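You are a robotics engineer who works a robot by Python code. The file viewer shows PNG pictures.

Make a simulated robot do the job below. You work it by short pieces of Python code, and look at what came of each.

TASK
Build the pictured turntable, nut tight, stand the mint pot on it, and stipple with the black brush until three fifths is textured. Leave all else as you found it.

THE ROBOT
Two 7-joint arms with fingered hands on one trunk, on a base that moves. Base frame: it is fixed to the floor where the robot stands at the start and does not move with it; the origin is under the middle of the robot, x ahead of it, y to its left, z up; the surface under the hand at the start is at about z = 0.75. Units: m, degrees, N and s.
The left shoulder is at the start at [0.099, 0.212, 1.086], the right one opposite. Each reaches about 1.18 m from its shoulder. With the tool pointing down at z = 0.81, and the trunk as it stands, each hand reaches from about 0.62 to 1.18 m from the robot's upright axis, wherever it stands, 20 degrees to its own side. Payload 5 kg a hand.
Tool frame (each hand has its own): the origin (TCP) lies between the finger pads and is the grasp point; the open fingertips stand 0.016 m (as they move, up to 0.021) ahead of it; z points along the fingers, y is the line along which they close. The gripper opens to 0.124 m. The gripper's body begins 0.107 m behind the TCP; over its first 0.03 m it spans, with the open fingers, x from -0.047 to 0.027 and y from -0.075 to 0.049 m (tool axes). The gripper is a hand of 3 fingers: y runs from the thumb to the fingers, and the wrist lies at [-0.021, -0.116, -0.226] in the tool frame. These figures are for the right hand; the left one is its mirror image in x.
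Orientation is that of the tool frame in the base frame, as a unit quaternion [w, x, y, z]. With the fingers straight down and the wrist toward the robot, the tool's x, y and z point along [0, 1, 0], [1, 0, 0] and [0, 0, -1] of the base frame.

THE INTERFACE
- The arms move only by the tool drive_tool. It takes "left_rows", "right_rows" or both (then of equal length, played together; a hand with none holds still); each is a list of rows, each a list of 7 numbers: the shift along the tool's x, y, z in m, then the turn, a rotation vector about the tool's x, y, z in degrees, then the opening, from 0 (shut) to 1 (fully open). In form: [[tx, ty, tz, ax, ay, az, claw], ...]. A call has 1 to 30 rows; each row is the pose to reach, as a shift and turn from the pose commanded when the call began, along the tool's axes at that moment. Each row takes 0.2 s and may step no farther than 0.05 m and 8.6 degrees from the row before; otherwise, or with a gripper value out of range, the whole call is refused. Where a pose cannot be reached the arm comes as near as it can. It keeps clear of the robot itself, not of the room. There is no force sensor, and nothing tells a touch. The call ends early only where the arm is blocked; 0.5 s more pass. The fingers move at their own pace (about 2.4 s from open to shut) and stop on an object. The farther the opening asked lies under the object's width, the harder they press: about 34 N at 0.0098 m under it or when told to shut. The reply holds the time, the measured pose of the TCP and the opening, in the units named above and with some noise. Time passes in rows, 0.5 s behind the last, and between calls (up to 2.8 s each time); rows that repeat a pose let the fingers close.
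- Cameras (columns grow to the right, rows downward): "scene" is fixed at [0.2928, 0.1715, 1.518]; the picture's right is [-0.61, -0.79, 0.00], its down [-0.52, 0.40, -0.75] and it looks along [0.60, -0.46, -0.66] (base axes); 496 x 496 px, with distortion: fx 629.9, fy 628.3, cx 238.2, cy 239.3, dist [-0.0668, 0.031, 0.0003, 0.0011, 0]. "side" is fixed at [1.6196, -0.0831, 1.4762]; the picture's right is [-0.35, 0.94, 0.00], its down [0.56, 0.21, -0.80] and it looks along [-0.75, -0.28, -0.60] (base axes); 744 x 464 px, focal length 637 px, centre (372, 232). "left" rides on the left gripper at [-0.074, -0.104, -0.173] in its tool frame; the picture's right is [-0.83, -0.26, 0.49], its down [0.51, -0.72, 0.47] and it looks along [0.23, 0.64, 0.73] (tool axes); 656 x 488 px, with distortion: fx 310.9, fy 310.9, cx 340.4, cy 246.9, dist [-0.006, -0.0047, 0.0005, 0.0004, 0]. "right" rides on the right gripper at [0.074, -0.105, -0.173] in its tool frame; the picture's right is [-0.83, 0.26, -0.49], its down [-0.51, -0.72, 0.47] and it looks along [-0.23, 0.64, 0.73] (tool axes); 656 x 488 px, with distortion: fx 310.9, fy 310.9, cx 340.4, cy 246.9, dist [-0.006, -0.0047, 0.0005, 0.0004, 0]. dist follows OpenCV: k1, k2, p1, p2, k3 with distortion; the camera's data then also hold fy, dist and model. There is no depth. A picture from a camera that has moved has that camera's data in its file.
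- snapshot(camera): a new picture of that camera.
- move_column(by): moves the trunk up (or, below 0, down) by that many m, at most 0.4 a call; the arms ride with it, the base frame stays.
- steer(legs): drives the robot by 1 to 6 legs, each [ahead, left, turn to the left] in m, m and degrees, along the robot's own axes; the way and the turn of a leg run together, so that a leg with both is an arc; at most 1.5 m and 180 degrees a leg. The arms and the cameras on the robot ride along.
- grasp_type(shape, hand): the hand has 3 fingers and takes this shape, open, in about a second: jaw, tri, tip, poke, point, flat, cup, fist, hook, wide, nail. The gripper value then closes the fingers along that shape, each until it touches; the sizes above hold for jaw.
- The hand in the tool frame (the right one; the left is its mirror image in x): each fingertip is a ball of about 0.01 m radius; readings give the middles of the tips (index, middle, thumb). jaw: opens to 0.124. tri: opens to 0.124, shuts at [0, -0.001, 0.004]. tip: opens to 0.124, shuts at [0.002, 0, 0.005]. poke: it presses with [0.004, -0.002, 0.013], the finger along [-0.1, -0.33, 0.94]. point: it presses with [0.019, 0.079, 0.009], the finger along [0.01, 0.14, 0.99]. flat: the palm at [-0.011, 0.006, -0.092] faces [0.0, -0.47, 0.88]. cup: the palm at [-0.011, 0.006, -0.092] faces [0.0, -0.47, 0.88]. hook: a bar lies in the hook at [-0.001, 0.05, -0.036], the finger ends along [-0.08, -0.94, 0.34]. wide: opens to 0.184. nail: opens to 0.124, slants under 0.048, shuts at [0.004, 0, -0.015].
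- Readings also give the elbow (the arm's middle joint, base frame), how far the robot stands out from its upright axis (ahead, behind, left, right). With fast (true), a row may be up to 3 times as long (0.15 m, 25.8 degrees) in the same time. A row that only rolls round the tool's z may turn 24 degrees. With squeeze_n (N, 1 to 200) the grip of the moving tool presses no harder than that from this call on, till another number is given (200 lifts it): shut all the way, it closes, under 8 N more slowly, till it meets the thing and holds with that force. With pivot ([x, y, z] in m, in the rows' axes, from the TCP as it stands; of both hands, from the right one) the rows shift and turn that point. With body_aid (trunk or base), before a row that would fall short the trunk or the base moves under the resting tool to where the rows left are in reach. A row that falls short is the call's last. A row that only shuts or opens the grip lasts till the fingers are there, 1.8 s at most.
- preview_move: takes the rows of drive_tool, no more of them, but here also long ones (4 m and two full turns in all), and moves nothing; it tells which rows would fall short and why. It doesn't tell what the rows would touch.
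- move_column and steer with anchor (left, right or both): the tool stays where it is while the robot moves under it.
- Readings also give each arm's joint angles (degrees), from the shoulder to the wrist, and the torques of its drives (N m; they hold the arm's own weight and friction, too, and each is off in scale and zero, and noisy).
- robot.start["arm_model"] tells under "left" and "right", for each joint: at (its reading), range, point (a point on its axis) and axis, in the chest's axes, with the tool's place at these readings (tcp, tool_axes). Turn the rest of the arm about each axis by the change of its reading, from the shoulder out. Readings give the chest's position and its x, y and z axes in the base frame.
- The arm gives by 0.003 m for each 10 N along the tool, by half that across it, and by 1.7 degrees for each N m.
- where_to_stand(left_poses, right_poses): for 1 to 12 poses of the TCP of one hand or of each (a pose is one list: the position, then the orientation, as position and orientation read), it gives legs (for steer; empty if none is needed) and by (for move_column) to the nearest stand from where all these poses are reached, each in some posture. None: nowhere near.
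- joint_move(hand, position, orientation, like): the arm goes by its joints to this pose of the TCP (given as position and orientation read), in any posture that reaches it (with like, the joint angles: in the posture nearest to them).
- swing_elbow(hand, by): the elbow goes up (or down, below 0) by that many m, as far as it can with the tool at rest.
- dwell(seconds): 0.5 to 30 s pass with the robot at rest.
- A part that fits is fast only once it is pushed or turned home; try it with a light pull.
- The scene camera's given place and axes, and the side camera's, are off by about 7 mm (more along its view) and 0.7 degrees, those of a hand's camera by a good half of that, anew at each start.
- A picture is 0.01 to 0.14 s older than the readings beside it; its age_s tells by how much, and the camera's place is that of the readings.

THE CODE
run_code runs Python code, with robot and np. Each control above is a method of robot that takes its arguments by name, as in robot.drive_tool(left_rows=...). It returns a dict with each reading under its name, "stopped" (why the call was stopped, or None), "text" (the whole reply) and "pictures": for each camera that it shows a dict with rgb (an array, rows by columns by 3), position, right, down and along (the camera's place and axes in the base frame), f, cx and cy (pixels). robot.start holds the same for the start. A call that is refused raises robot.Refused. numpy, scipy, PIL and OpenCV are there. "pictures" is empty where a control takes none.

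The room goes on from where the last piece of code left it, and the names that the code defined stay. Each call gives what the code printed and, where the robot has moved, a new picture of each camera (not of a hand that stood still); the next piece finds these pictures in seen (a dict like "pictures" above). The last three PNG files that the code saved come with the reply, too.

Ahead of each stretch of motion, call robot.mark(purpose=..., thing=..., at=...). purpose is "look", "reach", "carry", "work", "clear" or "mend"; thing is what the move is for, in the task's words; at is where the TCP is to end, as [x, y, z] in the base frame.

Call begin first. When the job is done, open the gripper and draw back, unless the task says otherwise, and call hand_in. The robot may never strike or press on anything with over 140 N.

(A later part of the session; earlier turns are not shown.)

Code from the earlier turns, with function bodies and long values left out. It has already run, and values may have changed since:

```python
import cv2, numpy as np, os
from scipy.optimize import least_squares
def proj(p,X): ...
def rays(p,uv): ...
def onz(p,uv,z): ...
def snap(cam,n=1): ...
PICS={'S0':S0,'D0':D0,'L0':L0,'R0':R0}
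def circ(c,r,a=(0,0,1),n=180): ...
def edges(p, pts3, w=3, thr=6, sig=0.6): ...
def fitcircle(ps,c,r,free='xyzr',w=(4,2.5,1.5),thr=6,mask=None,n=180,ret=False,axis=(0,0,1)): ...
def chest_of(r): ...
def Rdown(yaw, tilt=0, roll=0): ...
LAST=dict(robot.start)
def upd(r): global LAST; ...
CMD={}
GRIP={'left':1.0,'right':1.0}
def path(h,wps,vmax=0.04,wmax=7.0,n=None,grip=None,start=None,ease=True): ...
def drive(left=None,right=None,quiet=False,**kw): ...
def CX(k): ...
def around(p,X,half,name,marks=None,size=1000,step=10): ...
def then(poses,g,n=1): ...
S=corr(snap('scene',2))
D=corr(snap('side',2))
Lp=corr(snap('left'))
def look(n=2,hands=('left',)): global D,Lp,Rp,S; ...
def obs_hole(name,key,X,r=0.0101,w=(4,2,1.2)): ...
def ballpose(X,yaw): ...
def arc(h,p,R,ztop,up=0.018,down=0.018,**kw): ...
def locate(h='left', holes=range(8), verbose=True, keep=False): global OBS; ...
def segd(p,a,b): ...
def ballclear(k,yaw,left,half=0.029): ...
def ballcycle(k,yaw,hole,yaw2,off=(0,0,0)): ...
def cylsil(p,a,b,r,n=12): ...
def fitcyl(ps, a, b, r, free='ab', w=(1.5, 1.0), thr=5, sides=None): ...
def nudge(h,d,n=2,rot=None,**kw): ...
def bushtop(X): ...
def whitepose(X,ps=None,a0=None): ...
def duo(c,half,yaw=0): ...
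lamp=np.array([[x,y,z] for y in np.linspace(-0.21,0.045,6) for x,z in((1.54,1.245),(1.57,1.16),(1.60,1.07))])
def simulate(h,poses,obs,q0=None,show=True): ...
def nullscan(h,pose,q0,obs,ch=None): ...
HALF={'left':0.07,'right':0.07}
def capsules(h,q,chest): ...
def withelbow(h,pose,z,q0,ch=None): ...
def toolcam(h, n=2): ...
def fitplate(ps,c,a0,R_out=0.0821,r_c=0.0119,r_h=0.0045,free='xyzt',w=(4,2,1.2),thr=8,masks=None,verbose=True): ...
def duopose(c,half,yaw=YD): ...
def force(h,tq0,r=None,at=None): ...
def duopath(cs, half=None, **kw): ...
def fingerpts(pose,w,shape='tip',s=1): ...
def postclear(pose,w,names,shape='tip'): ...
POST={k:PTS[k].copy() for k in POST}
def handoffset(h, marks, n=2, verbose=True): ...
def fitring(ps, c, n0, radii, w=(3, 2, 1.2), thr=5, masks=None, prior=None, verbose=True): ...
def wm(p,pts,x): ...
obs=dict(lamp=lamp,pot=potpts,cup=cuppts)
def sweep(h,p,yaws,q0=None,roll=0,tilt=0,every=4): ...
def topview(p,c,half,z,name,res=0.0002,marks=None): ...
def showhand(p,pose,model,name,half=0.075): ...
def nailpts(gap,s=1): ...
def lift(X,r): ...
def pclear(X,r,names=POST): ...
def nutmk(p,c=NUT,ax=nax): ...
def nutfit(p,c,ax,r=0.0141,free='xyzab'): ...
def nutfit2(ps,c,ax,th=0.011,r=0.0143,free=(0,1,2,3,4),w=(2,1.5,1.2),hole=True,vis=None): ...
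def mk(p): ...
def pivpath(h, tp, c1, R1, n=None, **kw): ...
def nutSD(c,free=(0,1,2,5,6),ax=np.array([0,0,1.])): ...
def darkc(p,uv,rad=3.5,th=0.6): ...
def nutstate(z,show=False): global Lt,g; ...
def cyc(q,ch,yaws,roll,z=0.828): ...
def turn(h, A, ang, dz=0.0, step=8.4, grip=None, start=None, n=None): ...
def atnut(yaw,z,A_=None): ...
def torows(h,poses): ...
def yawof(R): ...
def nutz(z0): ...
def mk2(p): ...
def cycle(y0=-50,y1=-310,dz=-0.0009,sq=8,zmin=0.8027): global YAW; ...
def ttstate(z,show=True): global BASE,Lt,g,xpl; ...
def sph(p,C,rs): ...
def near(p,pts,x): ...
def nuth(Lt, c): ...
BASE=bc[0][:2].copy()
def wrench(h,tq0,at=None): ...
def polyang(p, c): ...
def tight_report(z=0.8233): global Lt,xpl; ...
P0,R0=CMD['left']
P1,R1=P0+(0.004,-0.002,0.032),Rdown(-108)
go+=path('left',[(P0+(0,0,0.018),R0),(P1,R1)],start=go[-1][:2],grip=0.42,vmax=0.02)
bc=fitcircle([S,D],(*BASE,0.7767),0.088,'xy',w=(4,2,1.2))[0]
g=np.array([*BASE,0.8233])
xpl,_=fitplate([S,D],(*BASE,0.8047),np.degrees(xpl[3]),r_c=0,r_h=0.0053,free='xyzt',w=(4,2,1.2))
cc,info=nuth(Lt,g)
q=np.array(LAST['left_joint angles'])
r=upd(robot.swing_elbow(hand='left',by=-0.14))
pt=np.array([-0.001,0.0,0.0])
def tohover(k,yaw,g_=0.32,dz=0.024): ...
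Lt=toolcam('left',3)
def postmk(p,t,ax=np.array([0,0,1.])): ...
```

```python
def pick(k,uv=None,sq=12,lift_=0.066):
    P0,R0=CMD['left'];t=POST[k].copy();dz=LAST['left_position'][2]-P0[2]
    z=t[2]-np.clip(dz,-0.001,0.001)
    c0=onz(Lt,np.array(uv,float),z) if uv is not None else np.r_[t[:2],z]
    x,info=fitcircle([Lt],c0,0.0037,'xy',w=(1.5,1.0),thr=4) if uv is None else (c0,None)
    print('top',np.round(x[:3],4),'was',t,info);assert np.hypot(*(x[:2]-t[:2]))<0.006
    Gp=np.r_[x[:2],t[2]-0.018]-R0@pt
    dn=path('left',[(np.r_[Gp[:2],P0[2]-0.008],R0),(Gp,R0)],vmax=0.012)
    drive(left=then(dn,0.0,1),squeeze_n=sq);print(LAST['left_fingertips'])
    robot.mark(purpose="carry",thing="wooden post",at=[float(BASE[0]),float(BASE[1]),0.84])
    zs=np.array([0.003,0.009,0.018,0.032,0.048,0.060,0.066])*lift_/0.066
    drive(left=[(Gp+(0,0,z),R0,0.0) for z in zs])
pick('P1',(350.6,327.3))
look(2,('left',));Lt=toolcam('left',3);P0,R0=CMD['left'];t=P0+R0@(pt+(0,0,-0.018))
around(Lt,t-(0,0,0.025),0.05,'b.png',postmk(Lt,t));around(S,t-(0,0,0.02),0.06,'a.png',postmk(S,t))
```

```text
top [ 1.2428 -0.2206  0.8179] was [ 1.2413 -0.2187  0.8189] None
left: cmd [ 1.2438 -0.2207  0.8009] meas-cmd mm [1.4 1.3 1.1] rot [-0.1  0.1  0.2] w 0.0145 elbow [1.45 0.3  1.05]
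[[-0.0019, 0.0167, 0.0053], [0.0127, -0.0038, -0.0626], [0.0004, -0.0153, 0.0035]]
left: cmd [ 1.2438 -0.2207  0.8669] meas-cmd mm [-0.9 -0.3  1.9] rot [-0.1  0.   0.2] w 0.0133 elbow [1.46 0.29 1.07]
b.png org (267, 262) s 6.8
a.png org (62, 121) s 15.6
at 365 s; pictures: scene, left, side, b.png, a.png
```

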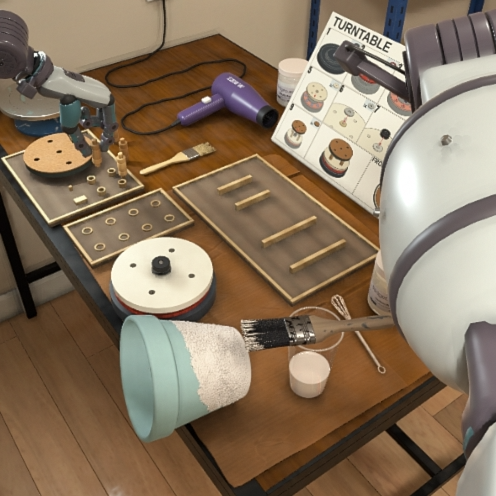

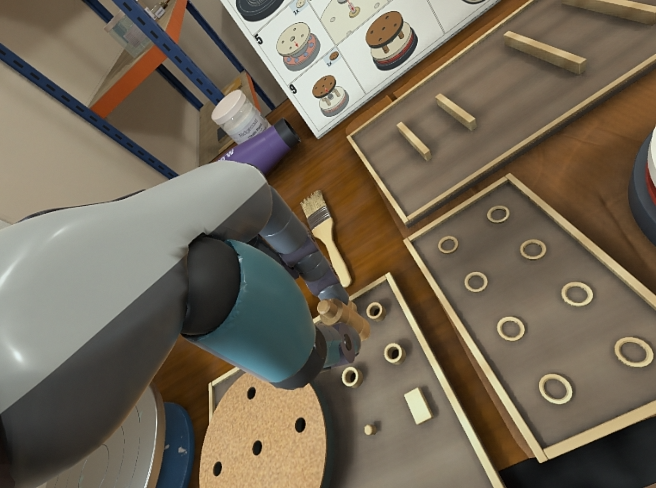

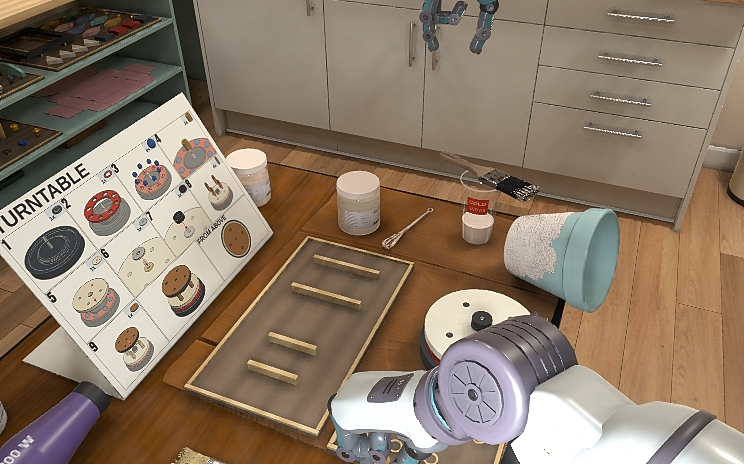

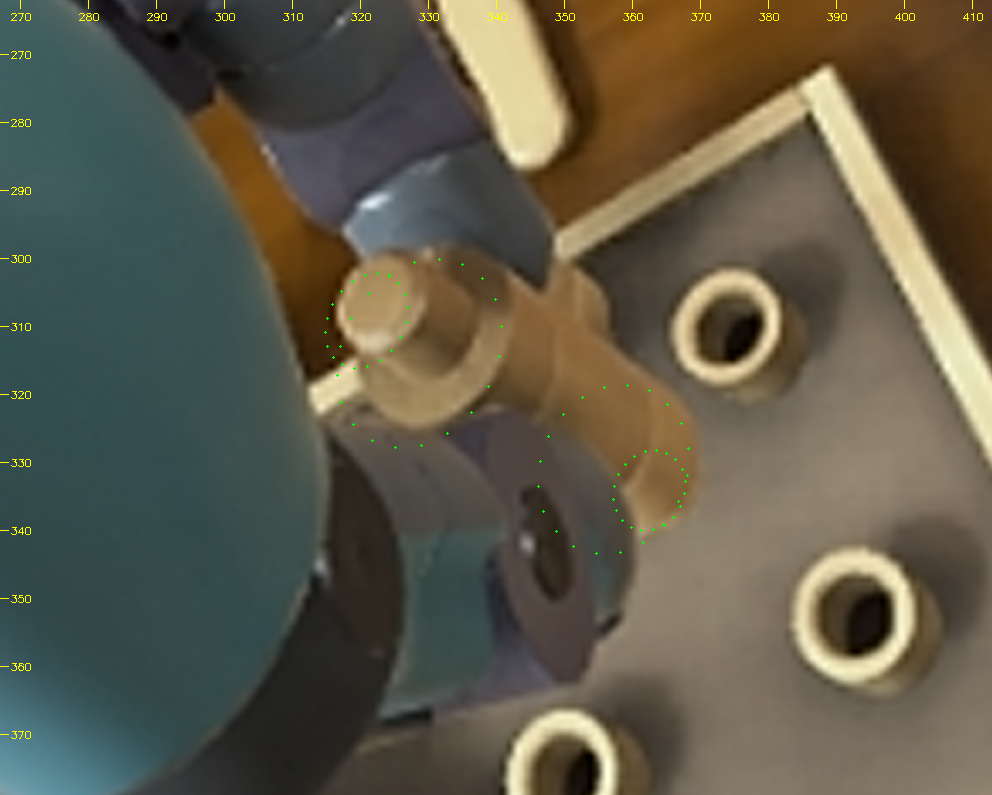

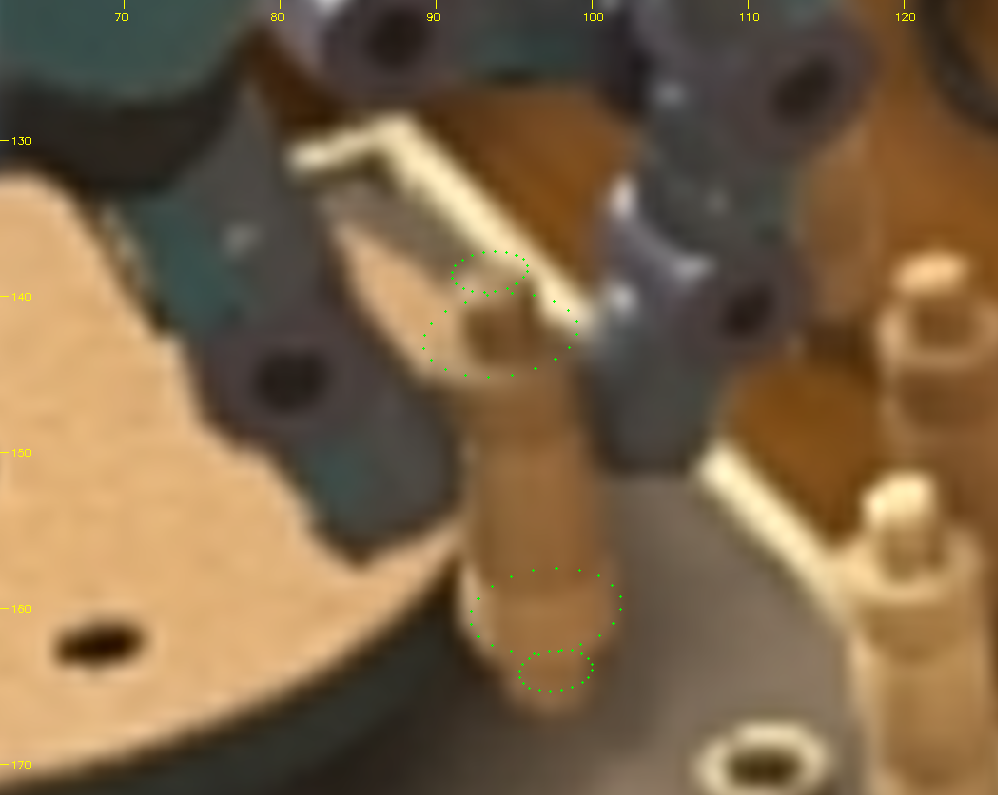

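```python
def holes(x=None):
    x=xpl if x is None else x
    return [x[:3]+0.05*np.array([np.cos(x[3]+k*np.pi/2),np.sin(x[3]+k*np.pi/2),0]) for k in range(4)]
PL=0.060;ptop=np.array([-0.0015,0.001,-0.0165])
def carry(Hh,yaw=-88,zt=0.888,gap=0.006):
    R=Rdown(yaw);T=Hh+(0,0,gap+PL)-R@ptop;P0,R0=CMD['left'];a=P0+0.25*(T-P0);d=(T-P0)[:2];d/=np.linalg.norm(d);b=T[:2]-0.022*d
    ps=path('left',[((a[0],a[1],zt+0.003),None),((b[0],b[1],zt-0.003),R),(T+(0,0,0.01),R),(T,R)],vmax=0.036);simulate('left',ps,obs)
    robot.mark(purpose="carry",thing="wooden post",at=list(map(float,T-(0,0,gap+0.01))))
    drive(left=ps)
def postfit(t0,ps=None):
    # side outlines of the lower body in both fixed cameras, then the height from the ends
    ps=ps or [S,D];x=np.r_[t0,0,0].astype(float)
    def geo(x):
        ax=np.array([x[3],x[4],1]);ax/=np.linalg.norm(ax);return x[:3],ax
    def curves(x,p):
        t,ax=geo(x);L=list(cylsil(p,t-ax*0.031,t-ax*0.049,0.0087));v=p['position']-t;v-=ax*(v@ax);v/=np.linalg.norm(v)
        e1=np.cross(ax,v);th=np.linspace(-1.3,1.3,24)[:,None]
        L.append(t-ax*(PL-0.0005)+0.0045*(np.cos(th)*v+np.sin(th)*e1))
        L.append(t+0.0043*(np.cos(th*1.3)*-v+np.sin(th*1.3)*e1))
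        return L
    for ww in(2.0,1.4,1.0):
        E=[[edges(p,c,ww,5) for c in curves(x,p)] for p in ps]
        f=lambda y:np.concatenate([((proj(p,c)-e)*n).sum(1)[ok] for p,Ep in zip(ps,E) for c,(e,n,ok) in zip(curves(y,p),Ep)])
        s=least_squares(f,x,loss='cauchy',f_scale=0.3,x_scale=[1e-3]*3+[0.02]*2);x=s.x
    t,ax=geo(x);return t,ax,t-ax*PL,(len(s.fun),round(float(np.median(np.abs(s.fun))),2))
def postmk(p,t,ax=np.array([0,0,1.])): return np.vstack([proj(p,circ(t-ax*d,r,ax,n=20)) for d,r in((0,0.0045),(0.01,0.009),(0.05,0.009),(PL,0.0045))])
HO=holes();print(np.round(HO,4))
carry(HO[2])
look(4,('left',));P0,R0=CMD['left'];t,ax,bot,info=postfit(P0+R0@ptop);print(t,ax,bot,info)
xpl,_=fitplate([S,D],xpl[:3],np.degrees(xpl[3]),r_c=0,r_h=0.0053,free='xyzt',w=(2,1.2));HO=holes();print(bot-HO[2])
m=lambda p:np.vstack([postmk(p,t,ax),proj(p,circ(HO[2],0.0053,n=20))])
around(S,t-(0,0,0.035),0.045,'a.png',m(S));around(D,t-(0,0,0.035),0.045,'b.png',m(D))
```

```text
[[ 0.9797 -0.1441  0.8048]
 [ 0.9094 -0.1371  0.8048]
 [ 0.9024 -0.2075  0.8048]
 [ 0.9727 -0.2145  0.8048]]
left q [ 53.  30. -45. 119.  14. -93.  52.] err 0.0002 elbow [1.26 0.15 0.92] xmax 1.46 {'lamp': 0.114, 'pot': 0.096, 'cup': 0.166}
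left: cmd [ 0.9038 -0.2065  0.8543] meas-cmd mm [ 1.4  0.2 -0.8] rot [ 0.  -0.3  0.1] w 0.0133 elbow [1.26 0.15 0.92]
[ 0.9025 -0.2076  0.8687] [ 0.0073 -0.0262  0.9996] [ 0.9021 -0.206   0.8087] (111, 0.15)
plate [ 0.9411 -0.1757  0.805 ] ang [39.29  0.    0.  ] 250 med 0.16
[-0.0004  0.0014  0.0038]
a.png org (161, 239) s 17.5
b.png org (437, 266) s 16.6
at 368 s; pictures: scene, left, side, a.png, b.png
```

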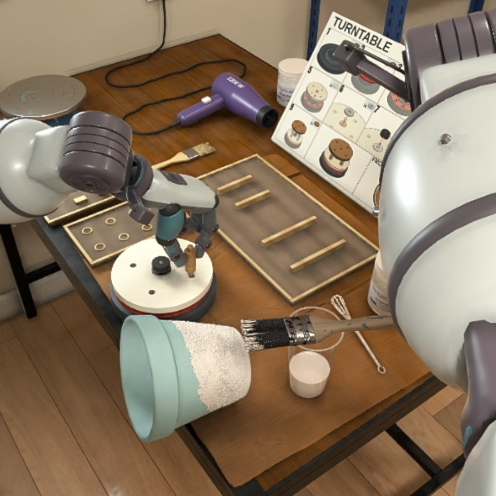

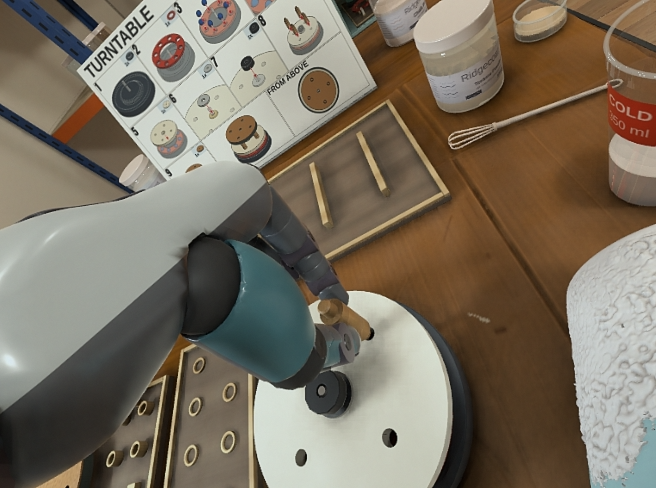

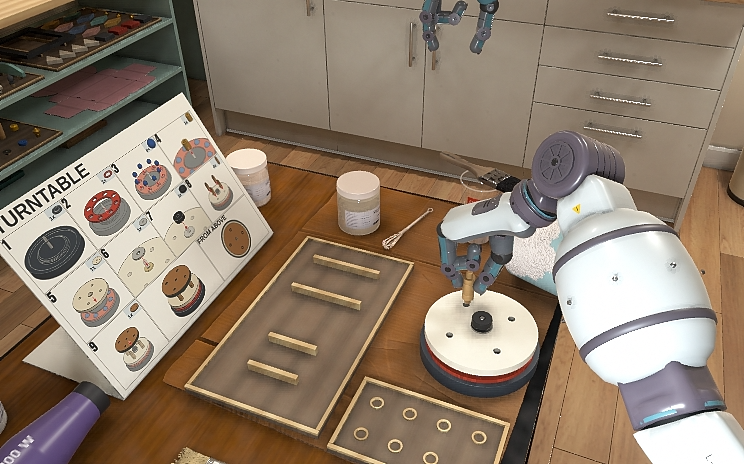

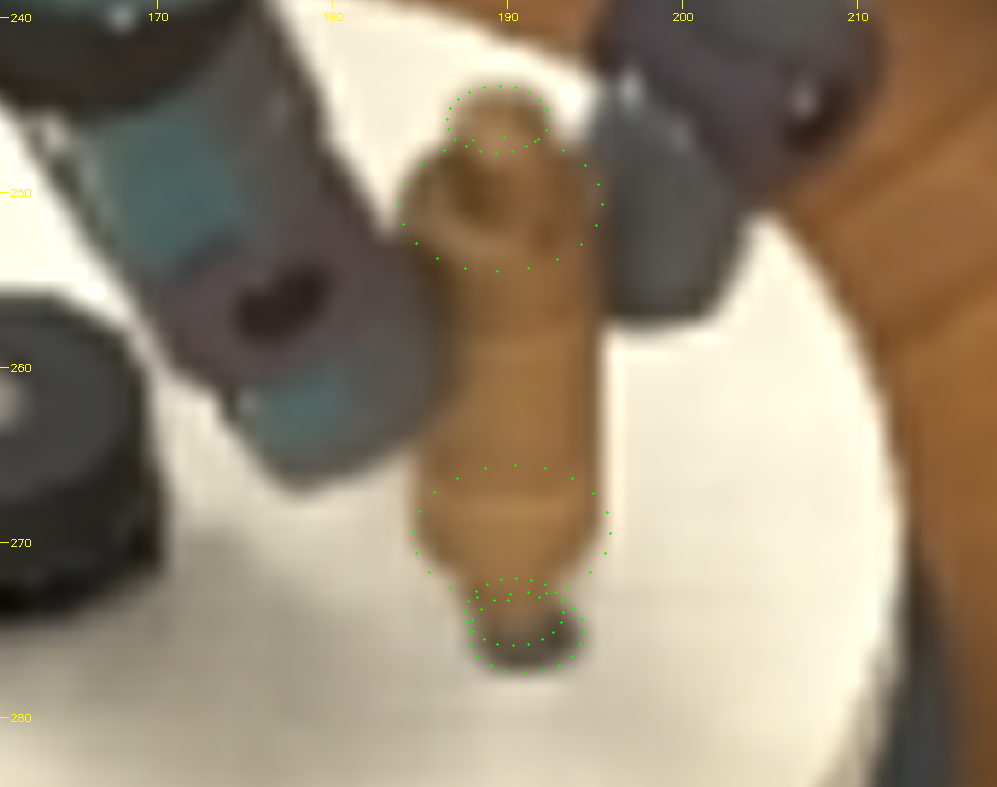

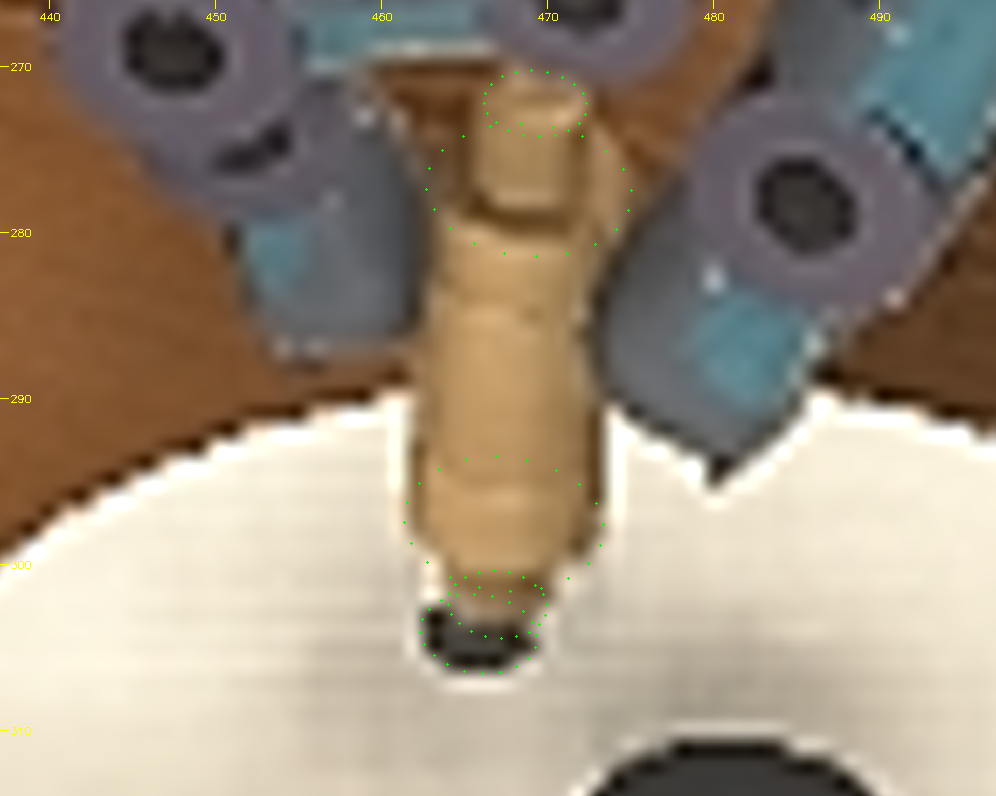

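```python
def pstate(k,show=True,t0=None):
    global t,ax,bot,xpl,HO
    look(3,());P0,R0=CMD['left']
    if t0 is None: t0=np.r_[HO[k][:2],max(0.853,np.array(LAST['left_position'])[2]+0.0155)]
    t,ax,bot,info=postfit(t0)
    xpl,_=fitplate([S,D],xpl[:3],np.degrees(xpl[3]),r_c=0,r_h=0.0053,free='xyzt',w=(2,1.2),verbose=False,masks=lambda p,P_,j,x:np.full(len(P_),j==0 or (j-1) not in FILLED+[k]))
    HO=holes();print('top',t.round(4),'tilt',np.degrees(ax[:2]).round(1),'bot-hole mm',((bot-HO[k])*1e3).round(1),info,'plate',xpl[:3].round(4),round(np.degrees(xpl[3]),1))
    if show: around(S,t-(0,0,0.03),0.045,'a.png',postmk(S,t,ax));around(D,t-(0,0,0.03),0.045,'b.png',postmk(D,t,ax))
FILLED=[]
tq0=np.array(LAST['left_joint torques']);P0,R0=CMD['left'];d=HO[2]-bot
drive(left=path('left',[(P0+(d[0],d[1],-0.0015),R0),(P0+(d[0],d[1],-0.011),R0)],n=5));print(force('left',tq0))
pstate(2)
```

```text
left: cmd [ 0.9042 -0.2078  0.8433] meas-cmd mm [-1.2 -0.5 -1.6] rot [ 0.  -0.3 -0.1] w 0.0133 elbow [1.26 0.15 0.92]
[ 0.5675 -0.8682 -1.2809]
top [ 0.9032 -0.2094  0.8574] tilt [ 1.5 -2.4] bot-hole mm [-1.   0.4 -7.4] (84, 0.12) plate [ 0.9413 -0.1756  0.8048] 39.4
a.png org (162, 241) s 17.6
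b.png org (435, 269) s 16.7
at 369 s; pictures: scene, left, side, a.png, b.png
```

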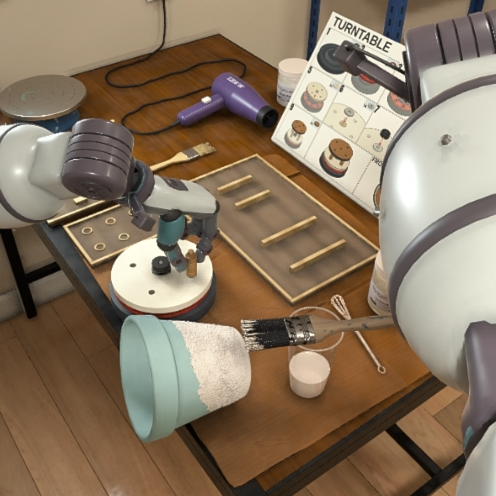

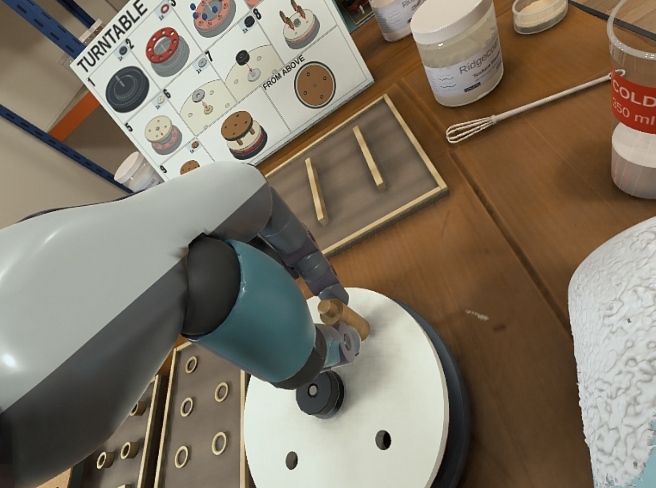

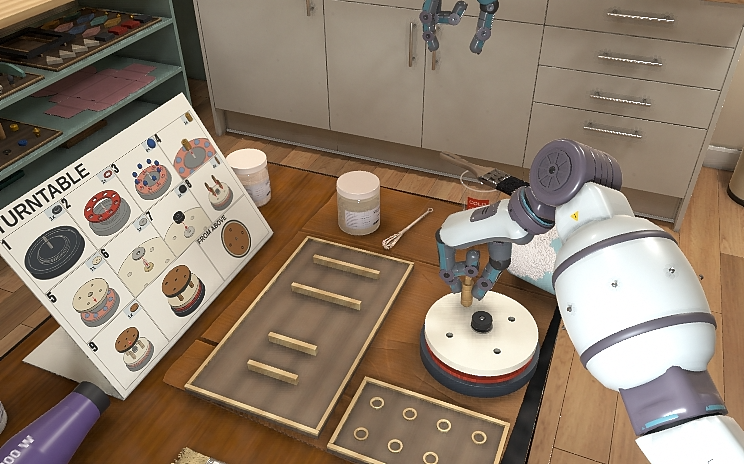

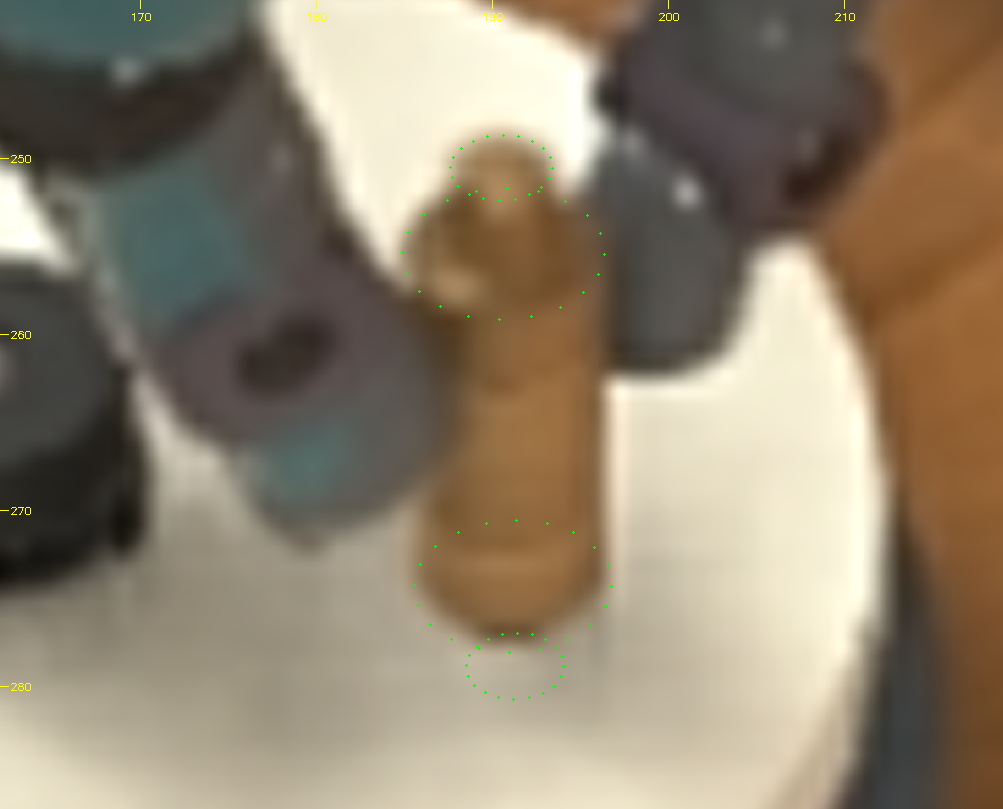

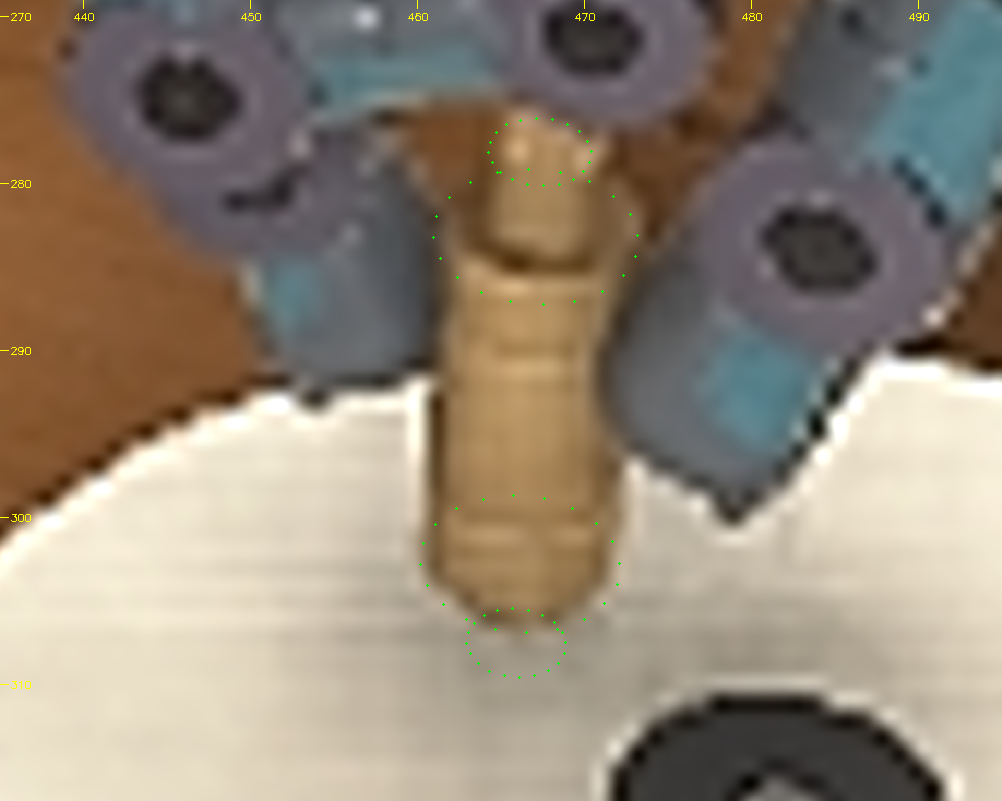

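```python
robot.mark(purpose="work",thing="wooden post",at=list(map(float,CMD['left'][0]-(0,0,0.004))))
P0,R0=CMD['left']
drive(left=path('left',[(P0+(-0.0004,0.001,-0.011),R0)],n=5),squeeze_n=25);print(force('left',tq0),LAST['left_fingertips'])
pstate(2,t0=np.r_[HO[2][:2],0.854])
```

```text
left: cmd [ 0.9038 -0.2068  0.8323] meas-cmd mm [-1.3 -0.7  4.1] rot [-0.3 -0.2 -0.1] w 0.0132 elbow [1.26 0.16 0.92]
[ -1.1647  -1.0486 -11.1194] [[-0.0031, 0.0156, 0.0048], [0.0122, -0.0018, -0.0701], [0.0004, -0.015, 0.0032]]
top [ 0.9023 -0.2086  0.8523] tilt [ 0.4 -1.8] bot-hole mm [  0.5  -0.2 -12.4] (100, 0.13) plate [ 0.9402 -0.175   0.8048] 39.1
a.png org (163, 244) s 17.7
b.png org (436, 271) s 16.8
at 370 s; pictures: scene, left, side, a.png, b.png
```

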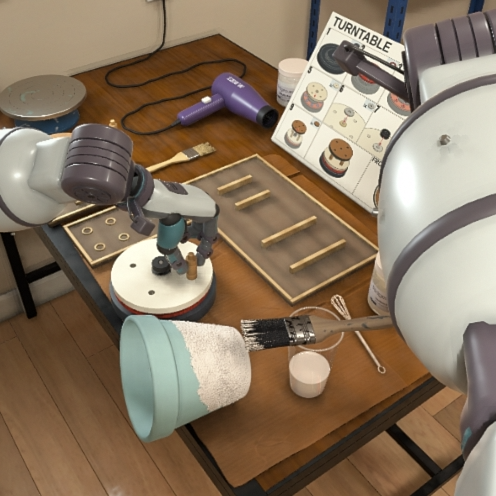

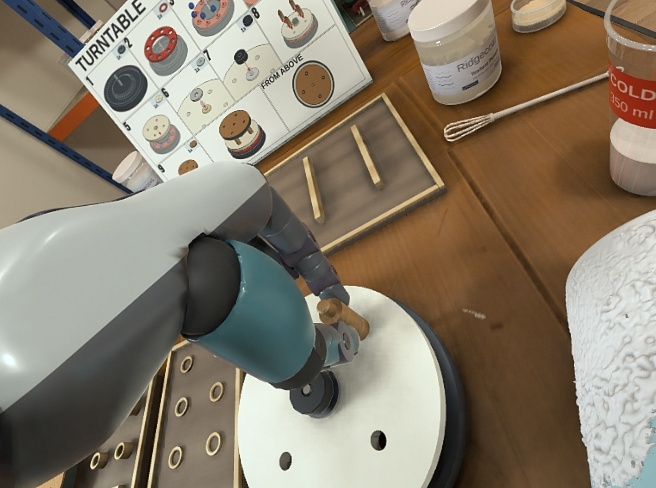

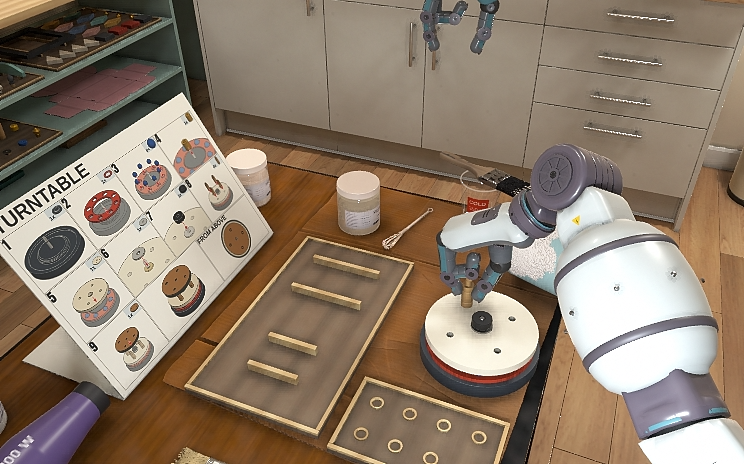

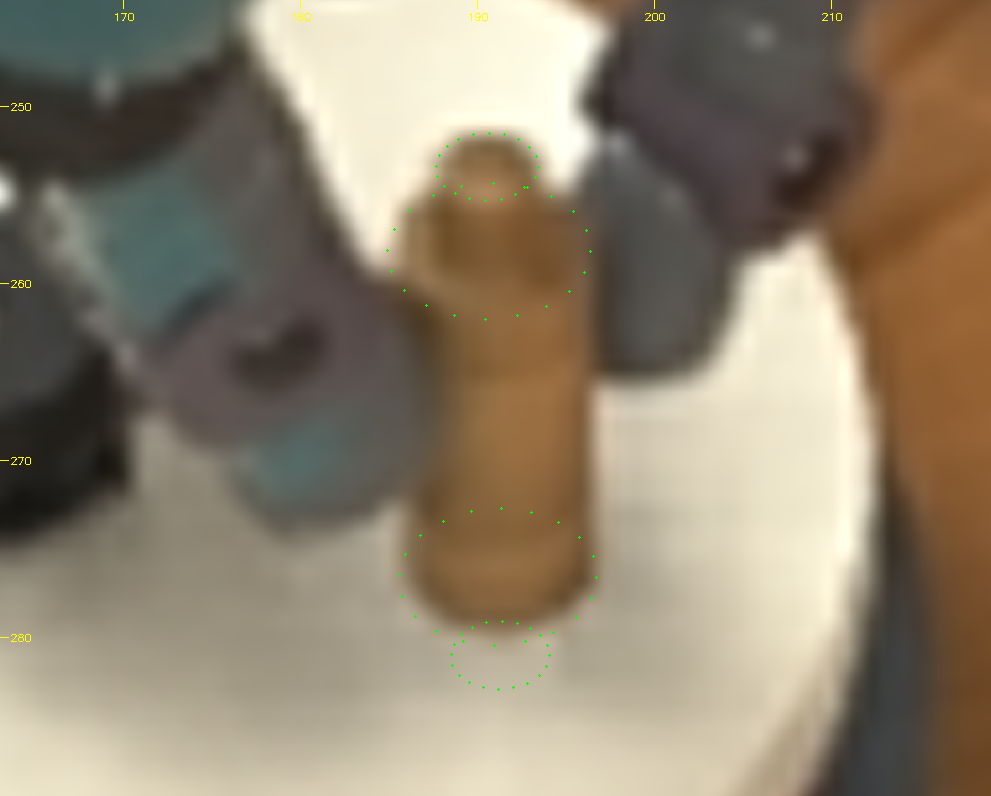

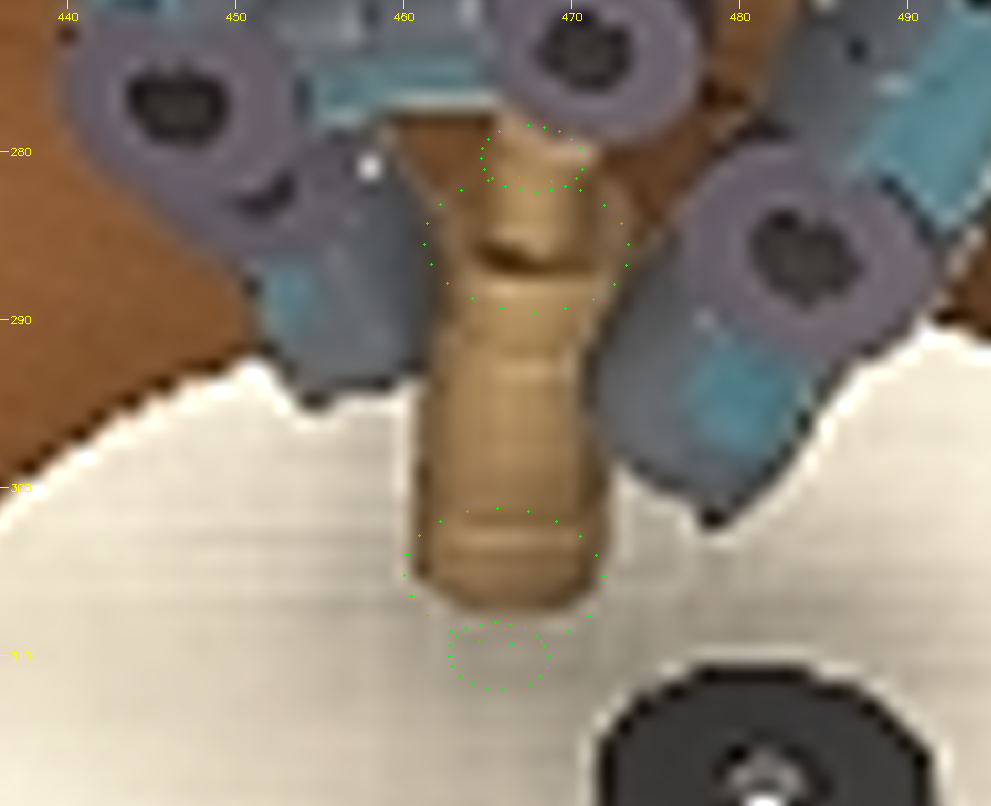

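```python
P0,R0=CMD['left']
drive(left=path('left',[(P0+(0,0,-0.005),R0)],n=2));print(force('left',tq0))
pstate(2,False,t0=t)
drive(left=path('left',[(np.r_[P0[:2],0.8375],R0)],n=3))
drive(left=[(np.r_[P0[:2],0.8375],R0,0.0)]+path('left',[(np.r_[P0[:2],0.8430],R0)],n=3),squeeze_n=3);print(force('left',tq0),LAST['left_fingertips'])
pstate(2,t0=t+(0,0,0.002))
```

```text
left: cmd [ 0.9038 -0.2068  0.8273] meas-cmd mm [-2.  -0.7  3.6] rot [-0.1 -0.2  0.1] w 0.0134 elbow [1.26 0.16 0.92]
[-1.7358 -2.6936 -8.681 ]
top [ 0.9014 -0.21    0.8521] tilt [-0.7 -3.6] bot-hole mm [  0.2  -0.4 -13.3] (75, 0.08) plate [ 0.9412 -0.1749  0.8055] 38.3
left: cmd [ 0.9038 -0.2068  0.8375] meas-cmd mm [-0.7  0.1 -0.2] rot [-0.1 -0.3 -0.1] w 0.0088 elbow [1.26 0.16 0.92]
left: cmd [ 0.9038 -0.2068  0.843 ] meas-cmd mm [-2.3  0.1  0. ] rot [ 0.  -0.2 -0.1] w 0.0003 elbow [1.26 0.15 0.92]
[-0.5379 -1.5669 -2.5293] [[-0.0032, 0.0109, 0.0054], [0.0137, -0.004, -0.0574], [0.0002, -0.0079, 0.004]]
top [ 0.9012 -0.2058  0.854 ] tilt [-2.6  7.3] bot-hole mm [  1.3  -8.5 -10.5] (68, 0.1) plate [ 0.9427 -0.1751  0.8051] 36.7
a.png org (161, 244) s 17.6
b.png org (438, 270) s 16.7
at 375 s; pictures: scene, left, side, a.png, b.png
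```

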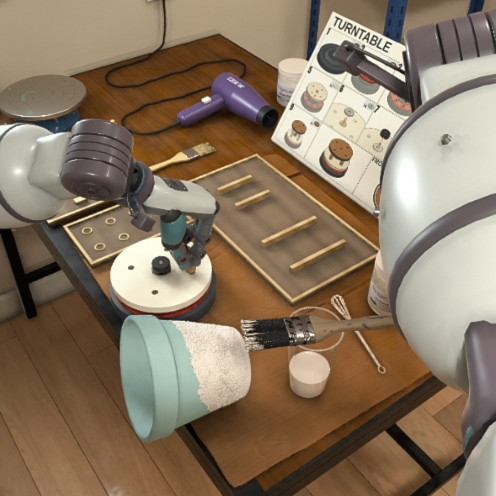

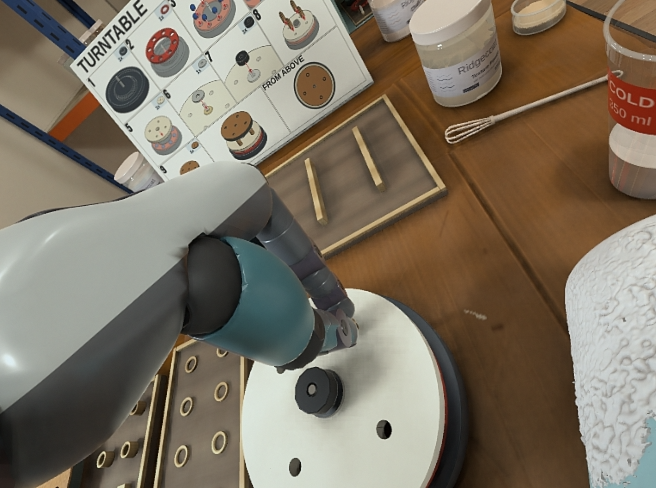

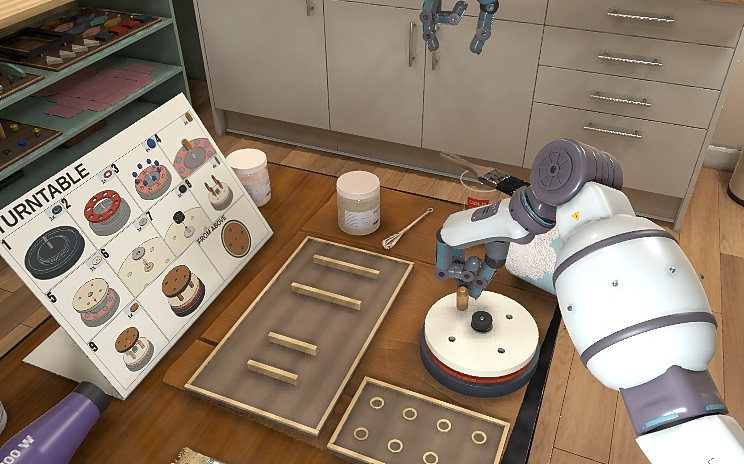

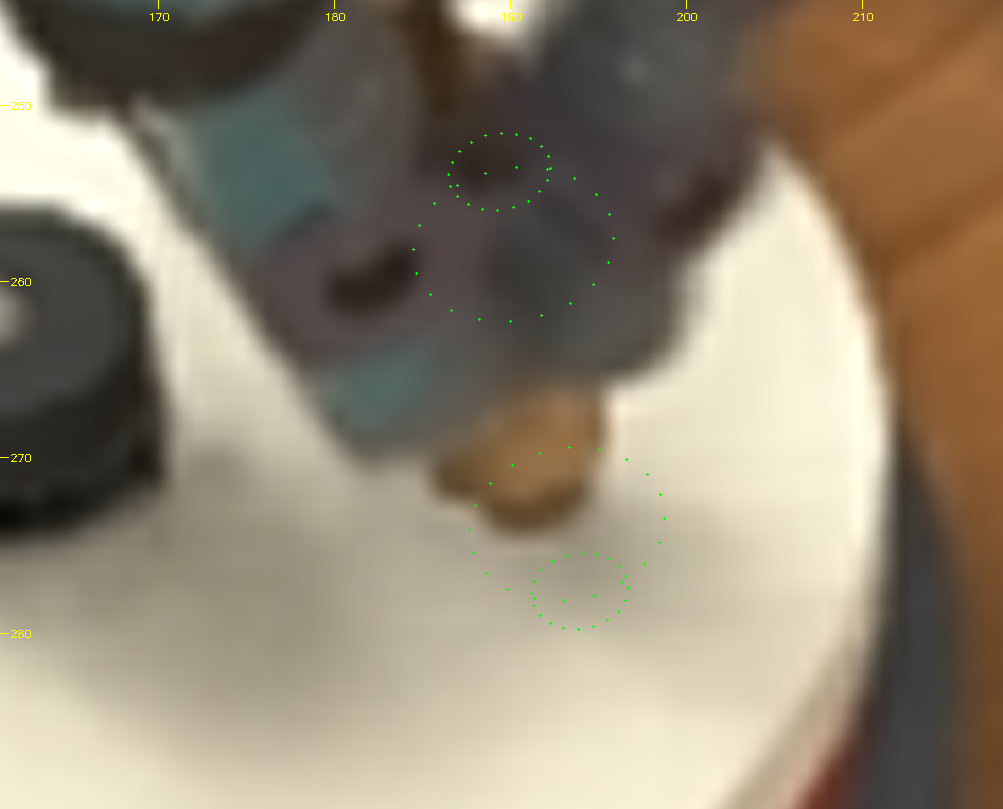

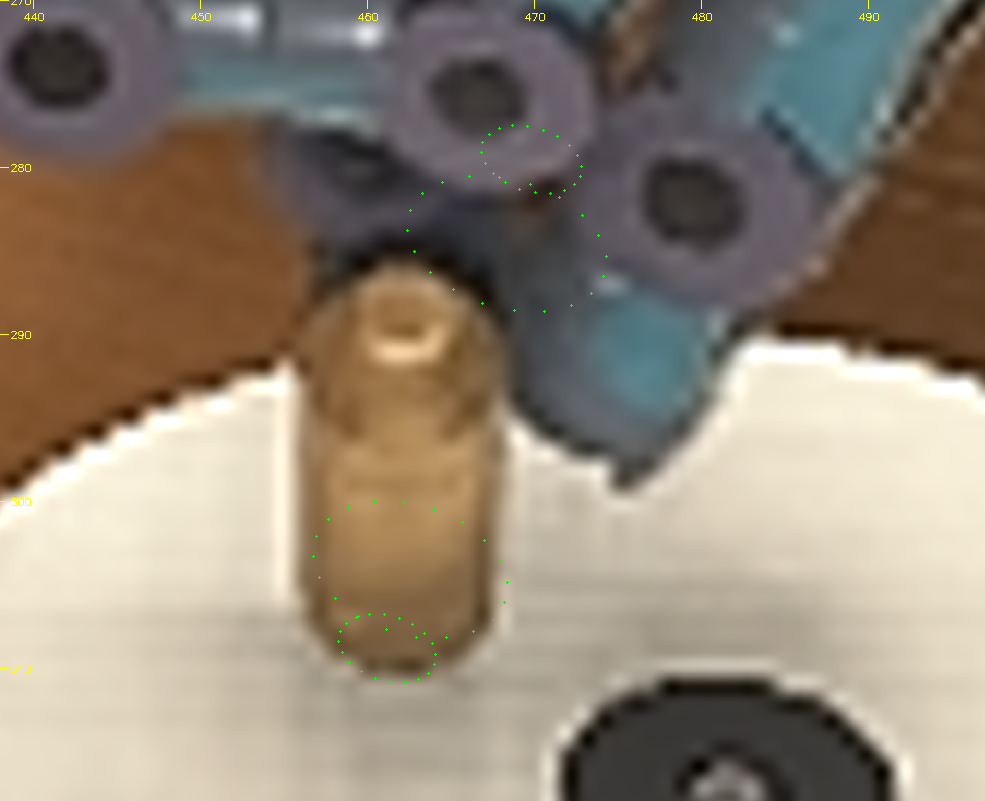

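```python
look(4,('left',));h1=onz(D,np.array([501.,350.5]),0.8047);a0=np.degrees(np.arctan2(h1[1]-BASE[1],h1[0]-BASE[0]))
xpl,_=fitplate([S,D,Lp],(0.9411,-0.1757,0.8048),a0,r_c=0,r_h=0.0053,free='xyzt',w=(3,2,1.2),masks=lambda p,P_,j,x:np.full(len(P_),j!=3 and p['cam']!='left'));HO=holes();print(HO[2])
d=rays(D,np.array([462.3,288.7]));d=np.ravel(d)[:3]
for s_ in np.arange(0.90,0.99,0.005):
    X=D['position']+d/np.linalg.norm(d)*s_;L=np.linalg.norm(X-HO[2])
    if 0.045<L<0.056: print(X.round(4),round(L,4),np.degrees(np.arctan2((X-HO[2])[:2],(X-HO[2])[2])).round(1),proj(S,X).round(1))
around(S,HO[2]+(0,0,0.03),0.055,'a.png',proj(S,circ(HO[2],0.0053,n=20)));around(D,HO[2]+(0,0,0.03),0.055,'b.png',proj(D,circ(HO[2],0.0053,n=20)));around(Lp,HO[2]+(0,0,0.03),0.05,'c.png')
```

```text
plate [ 0.9427 -0.1751  0.8049] ang [47.21  0.    0.  ] 221 med 0.21
[ 0.9087 -0.2118  0.8049]
[ 0.9282 -0.2106  0.8571] 0.0557 [20.4  1.4] [[182.3 241.8]]
[ 0.9245 -0.2112  0.8538] 0.0514 [17.9  0.7] [[184.  244.4]]
[ 0.9208 -0.2119  0.8505] 0.0471 [14.8 -0.1] [[185.7 247. ]]
a.png org (155, 230) s 14.4
b.png org (426, 261) s 13.6
c.png org (260, 260) s 7.0
at 379 s; pictures: a.png, b.png, c.png
```

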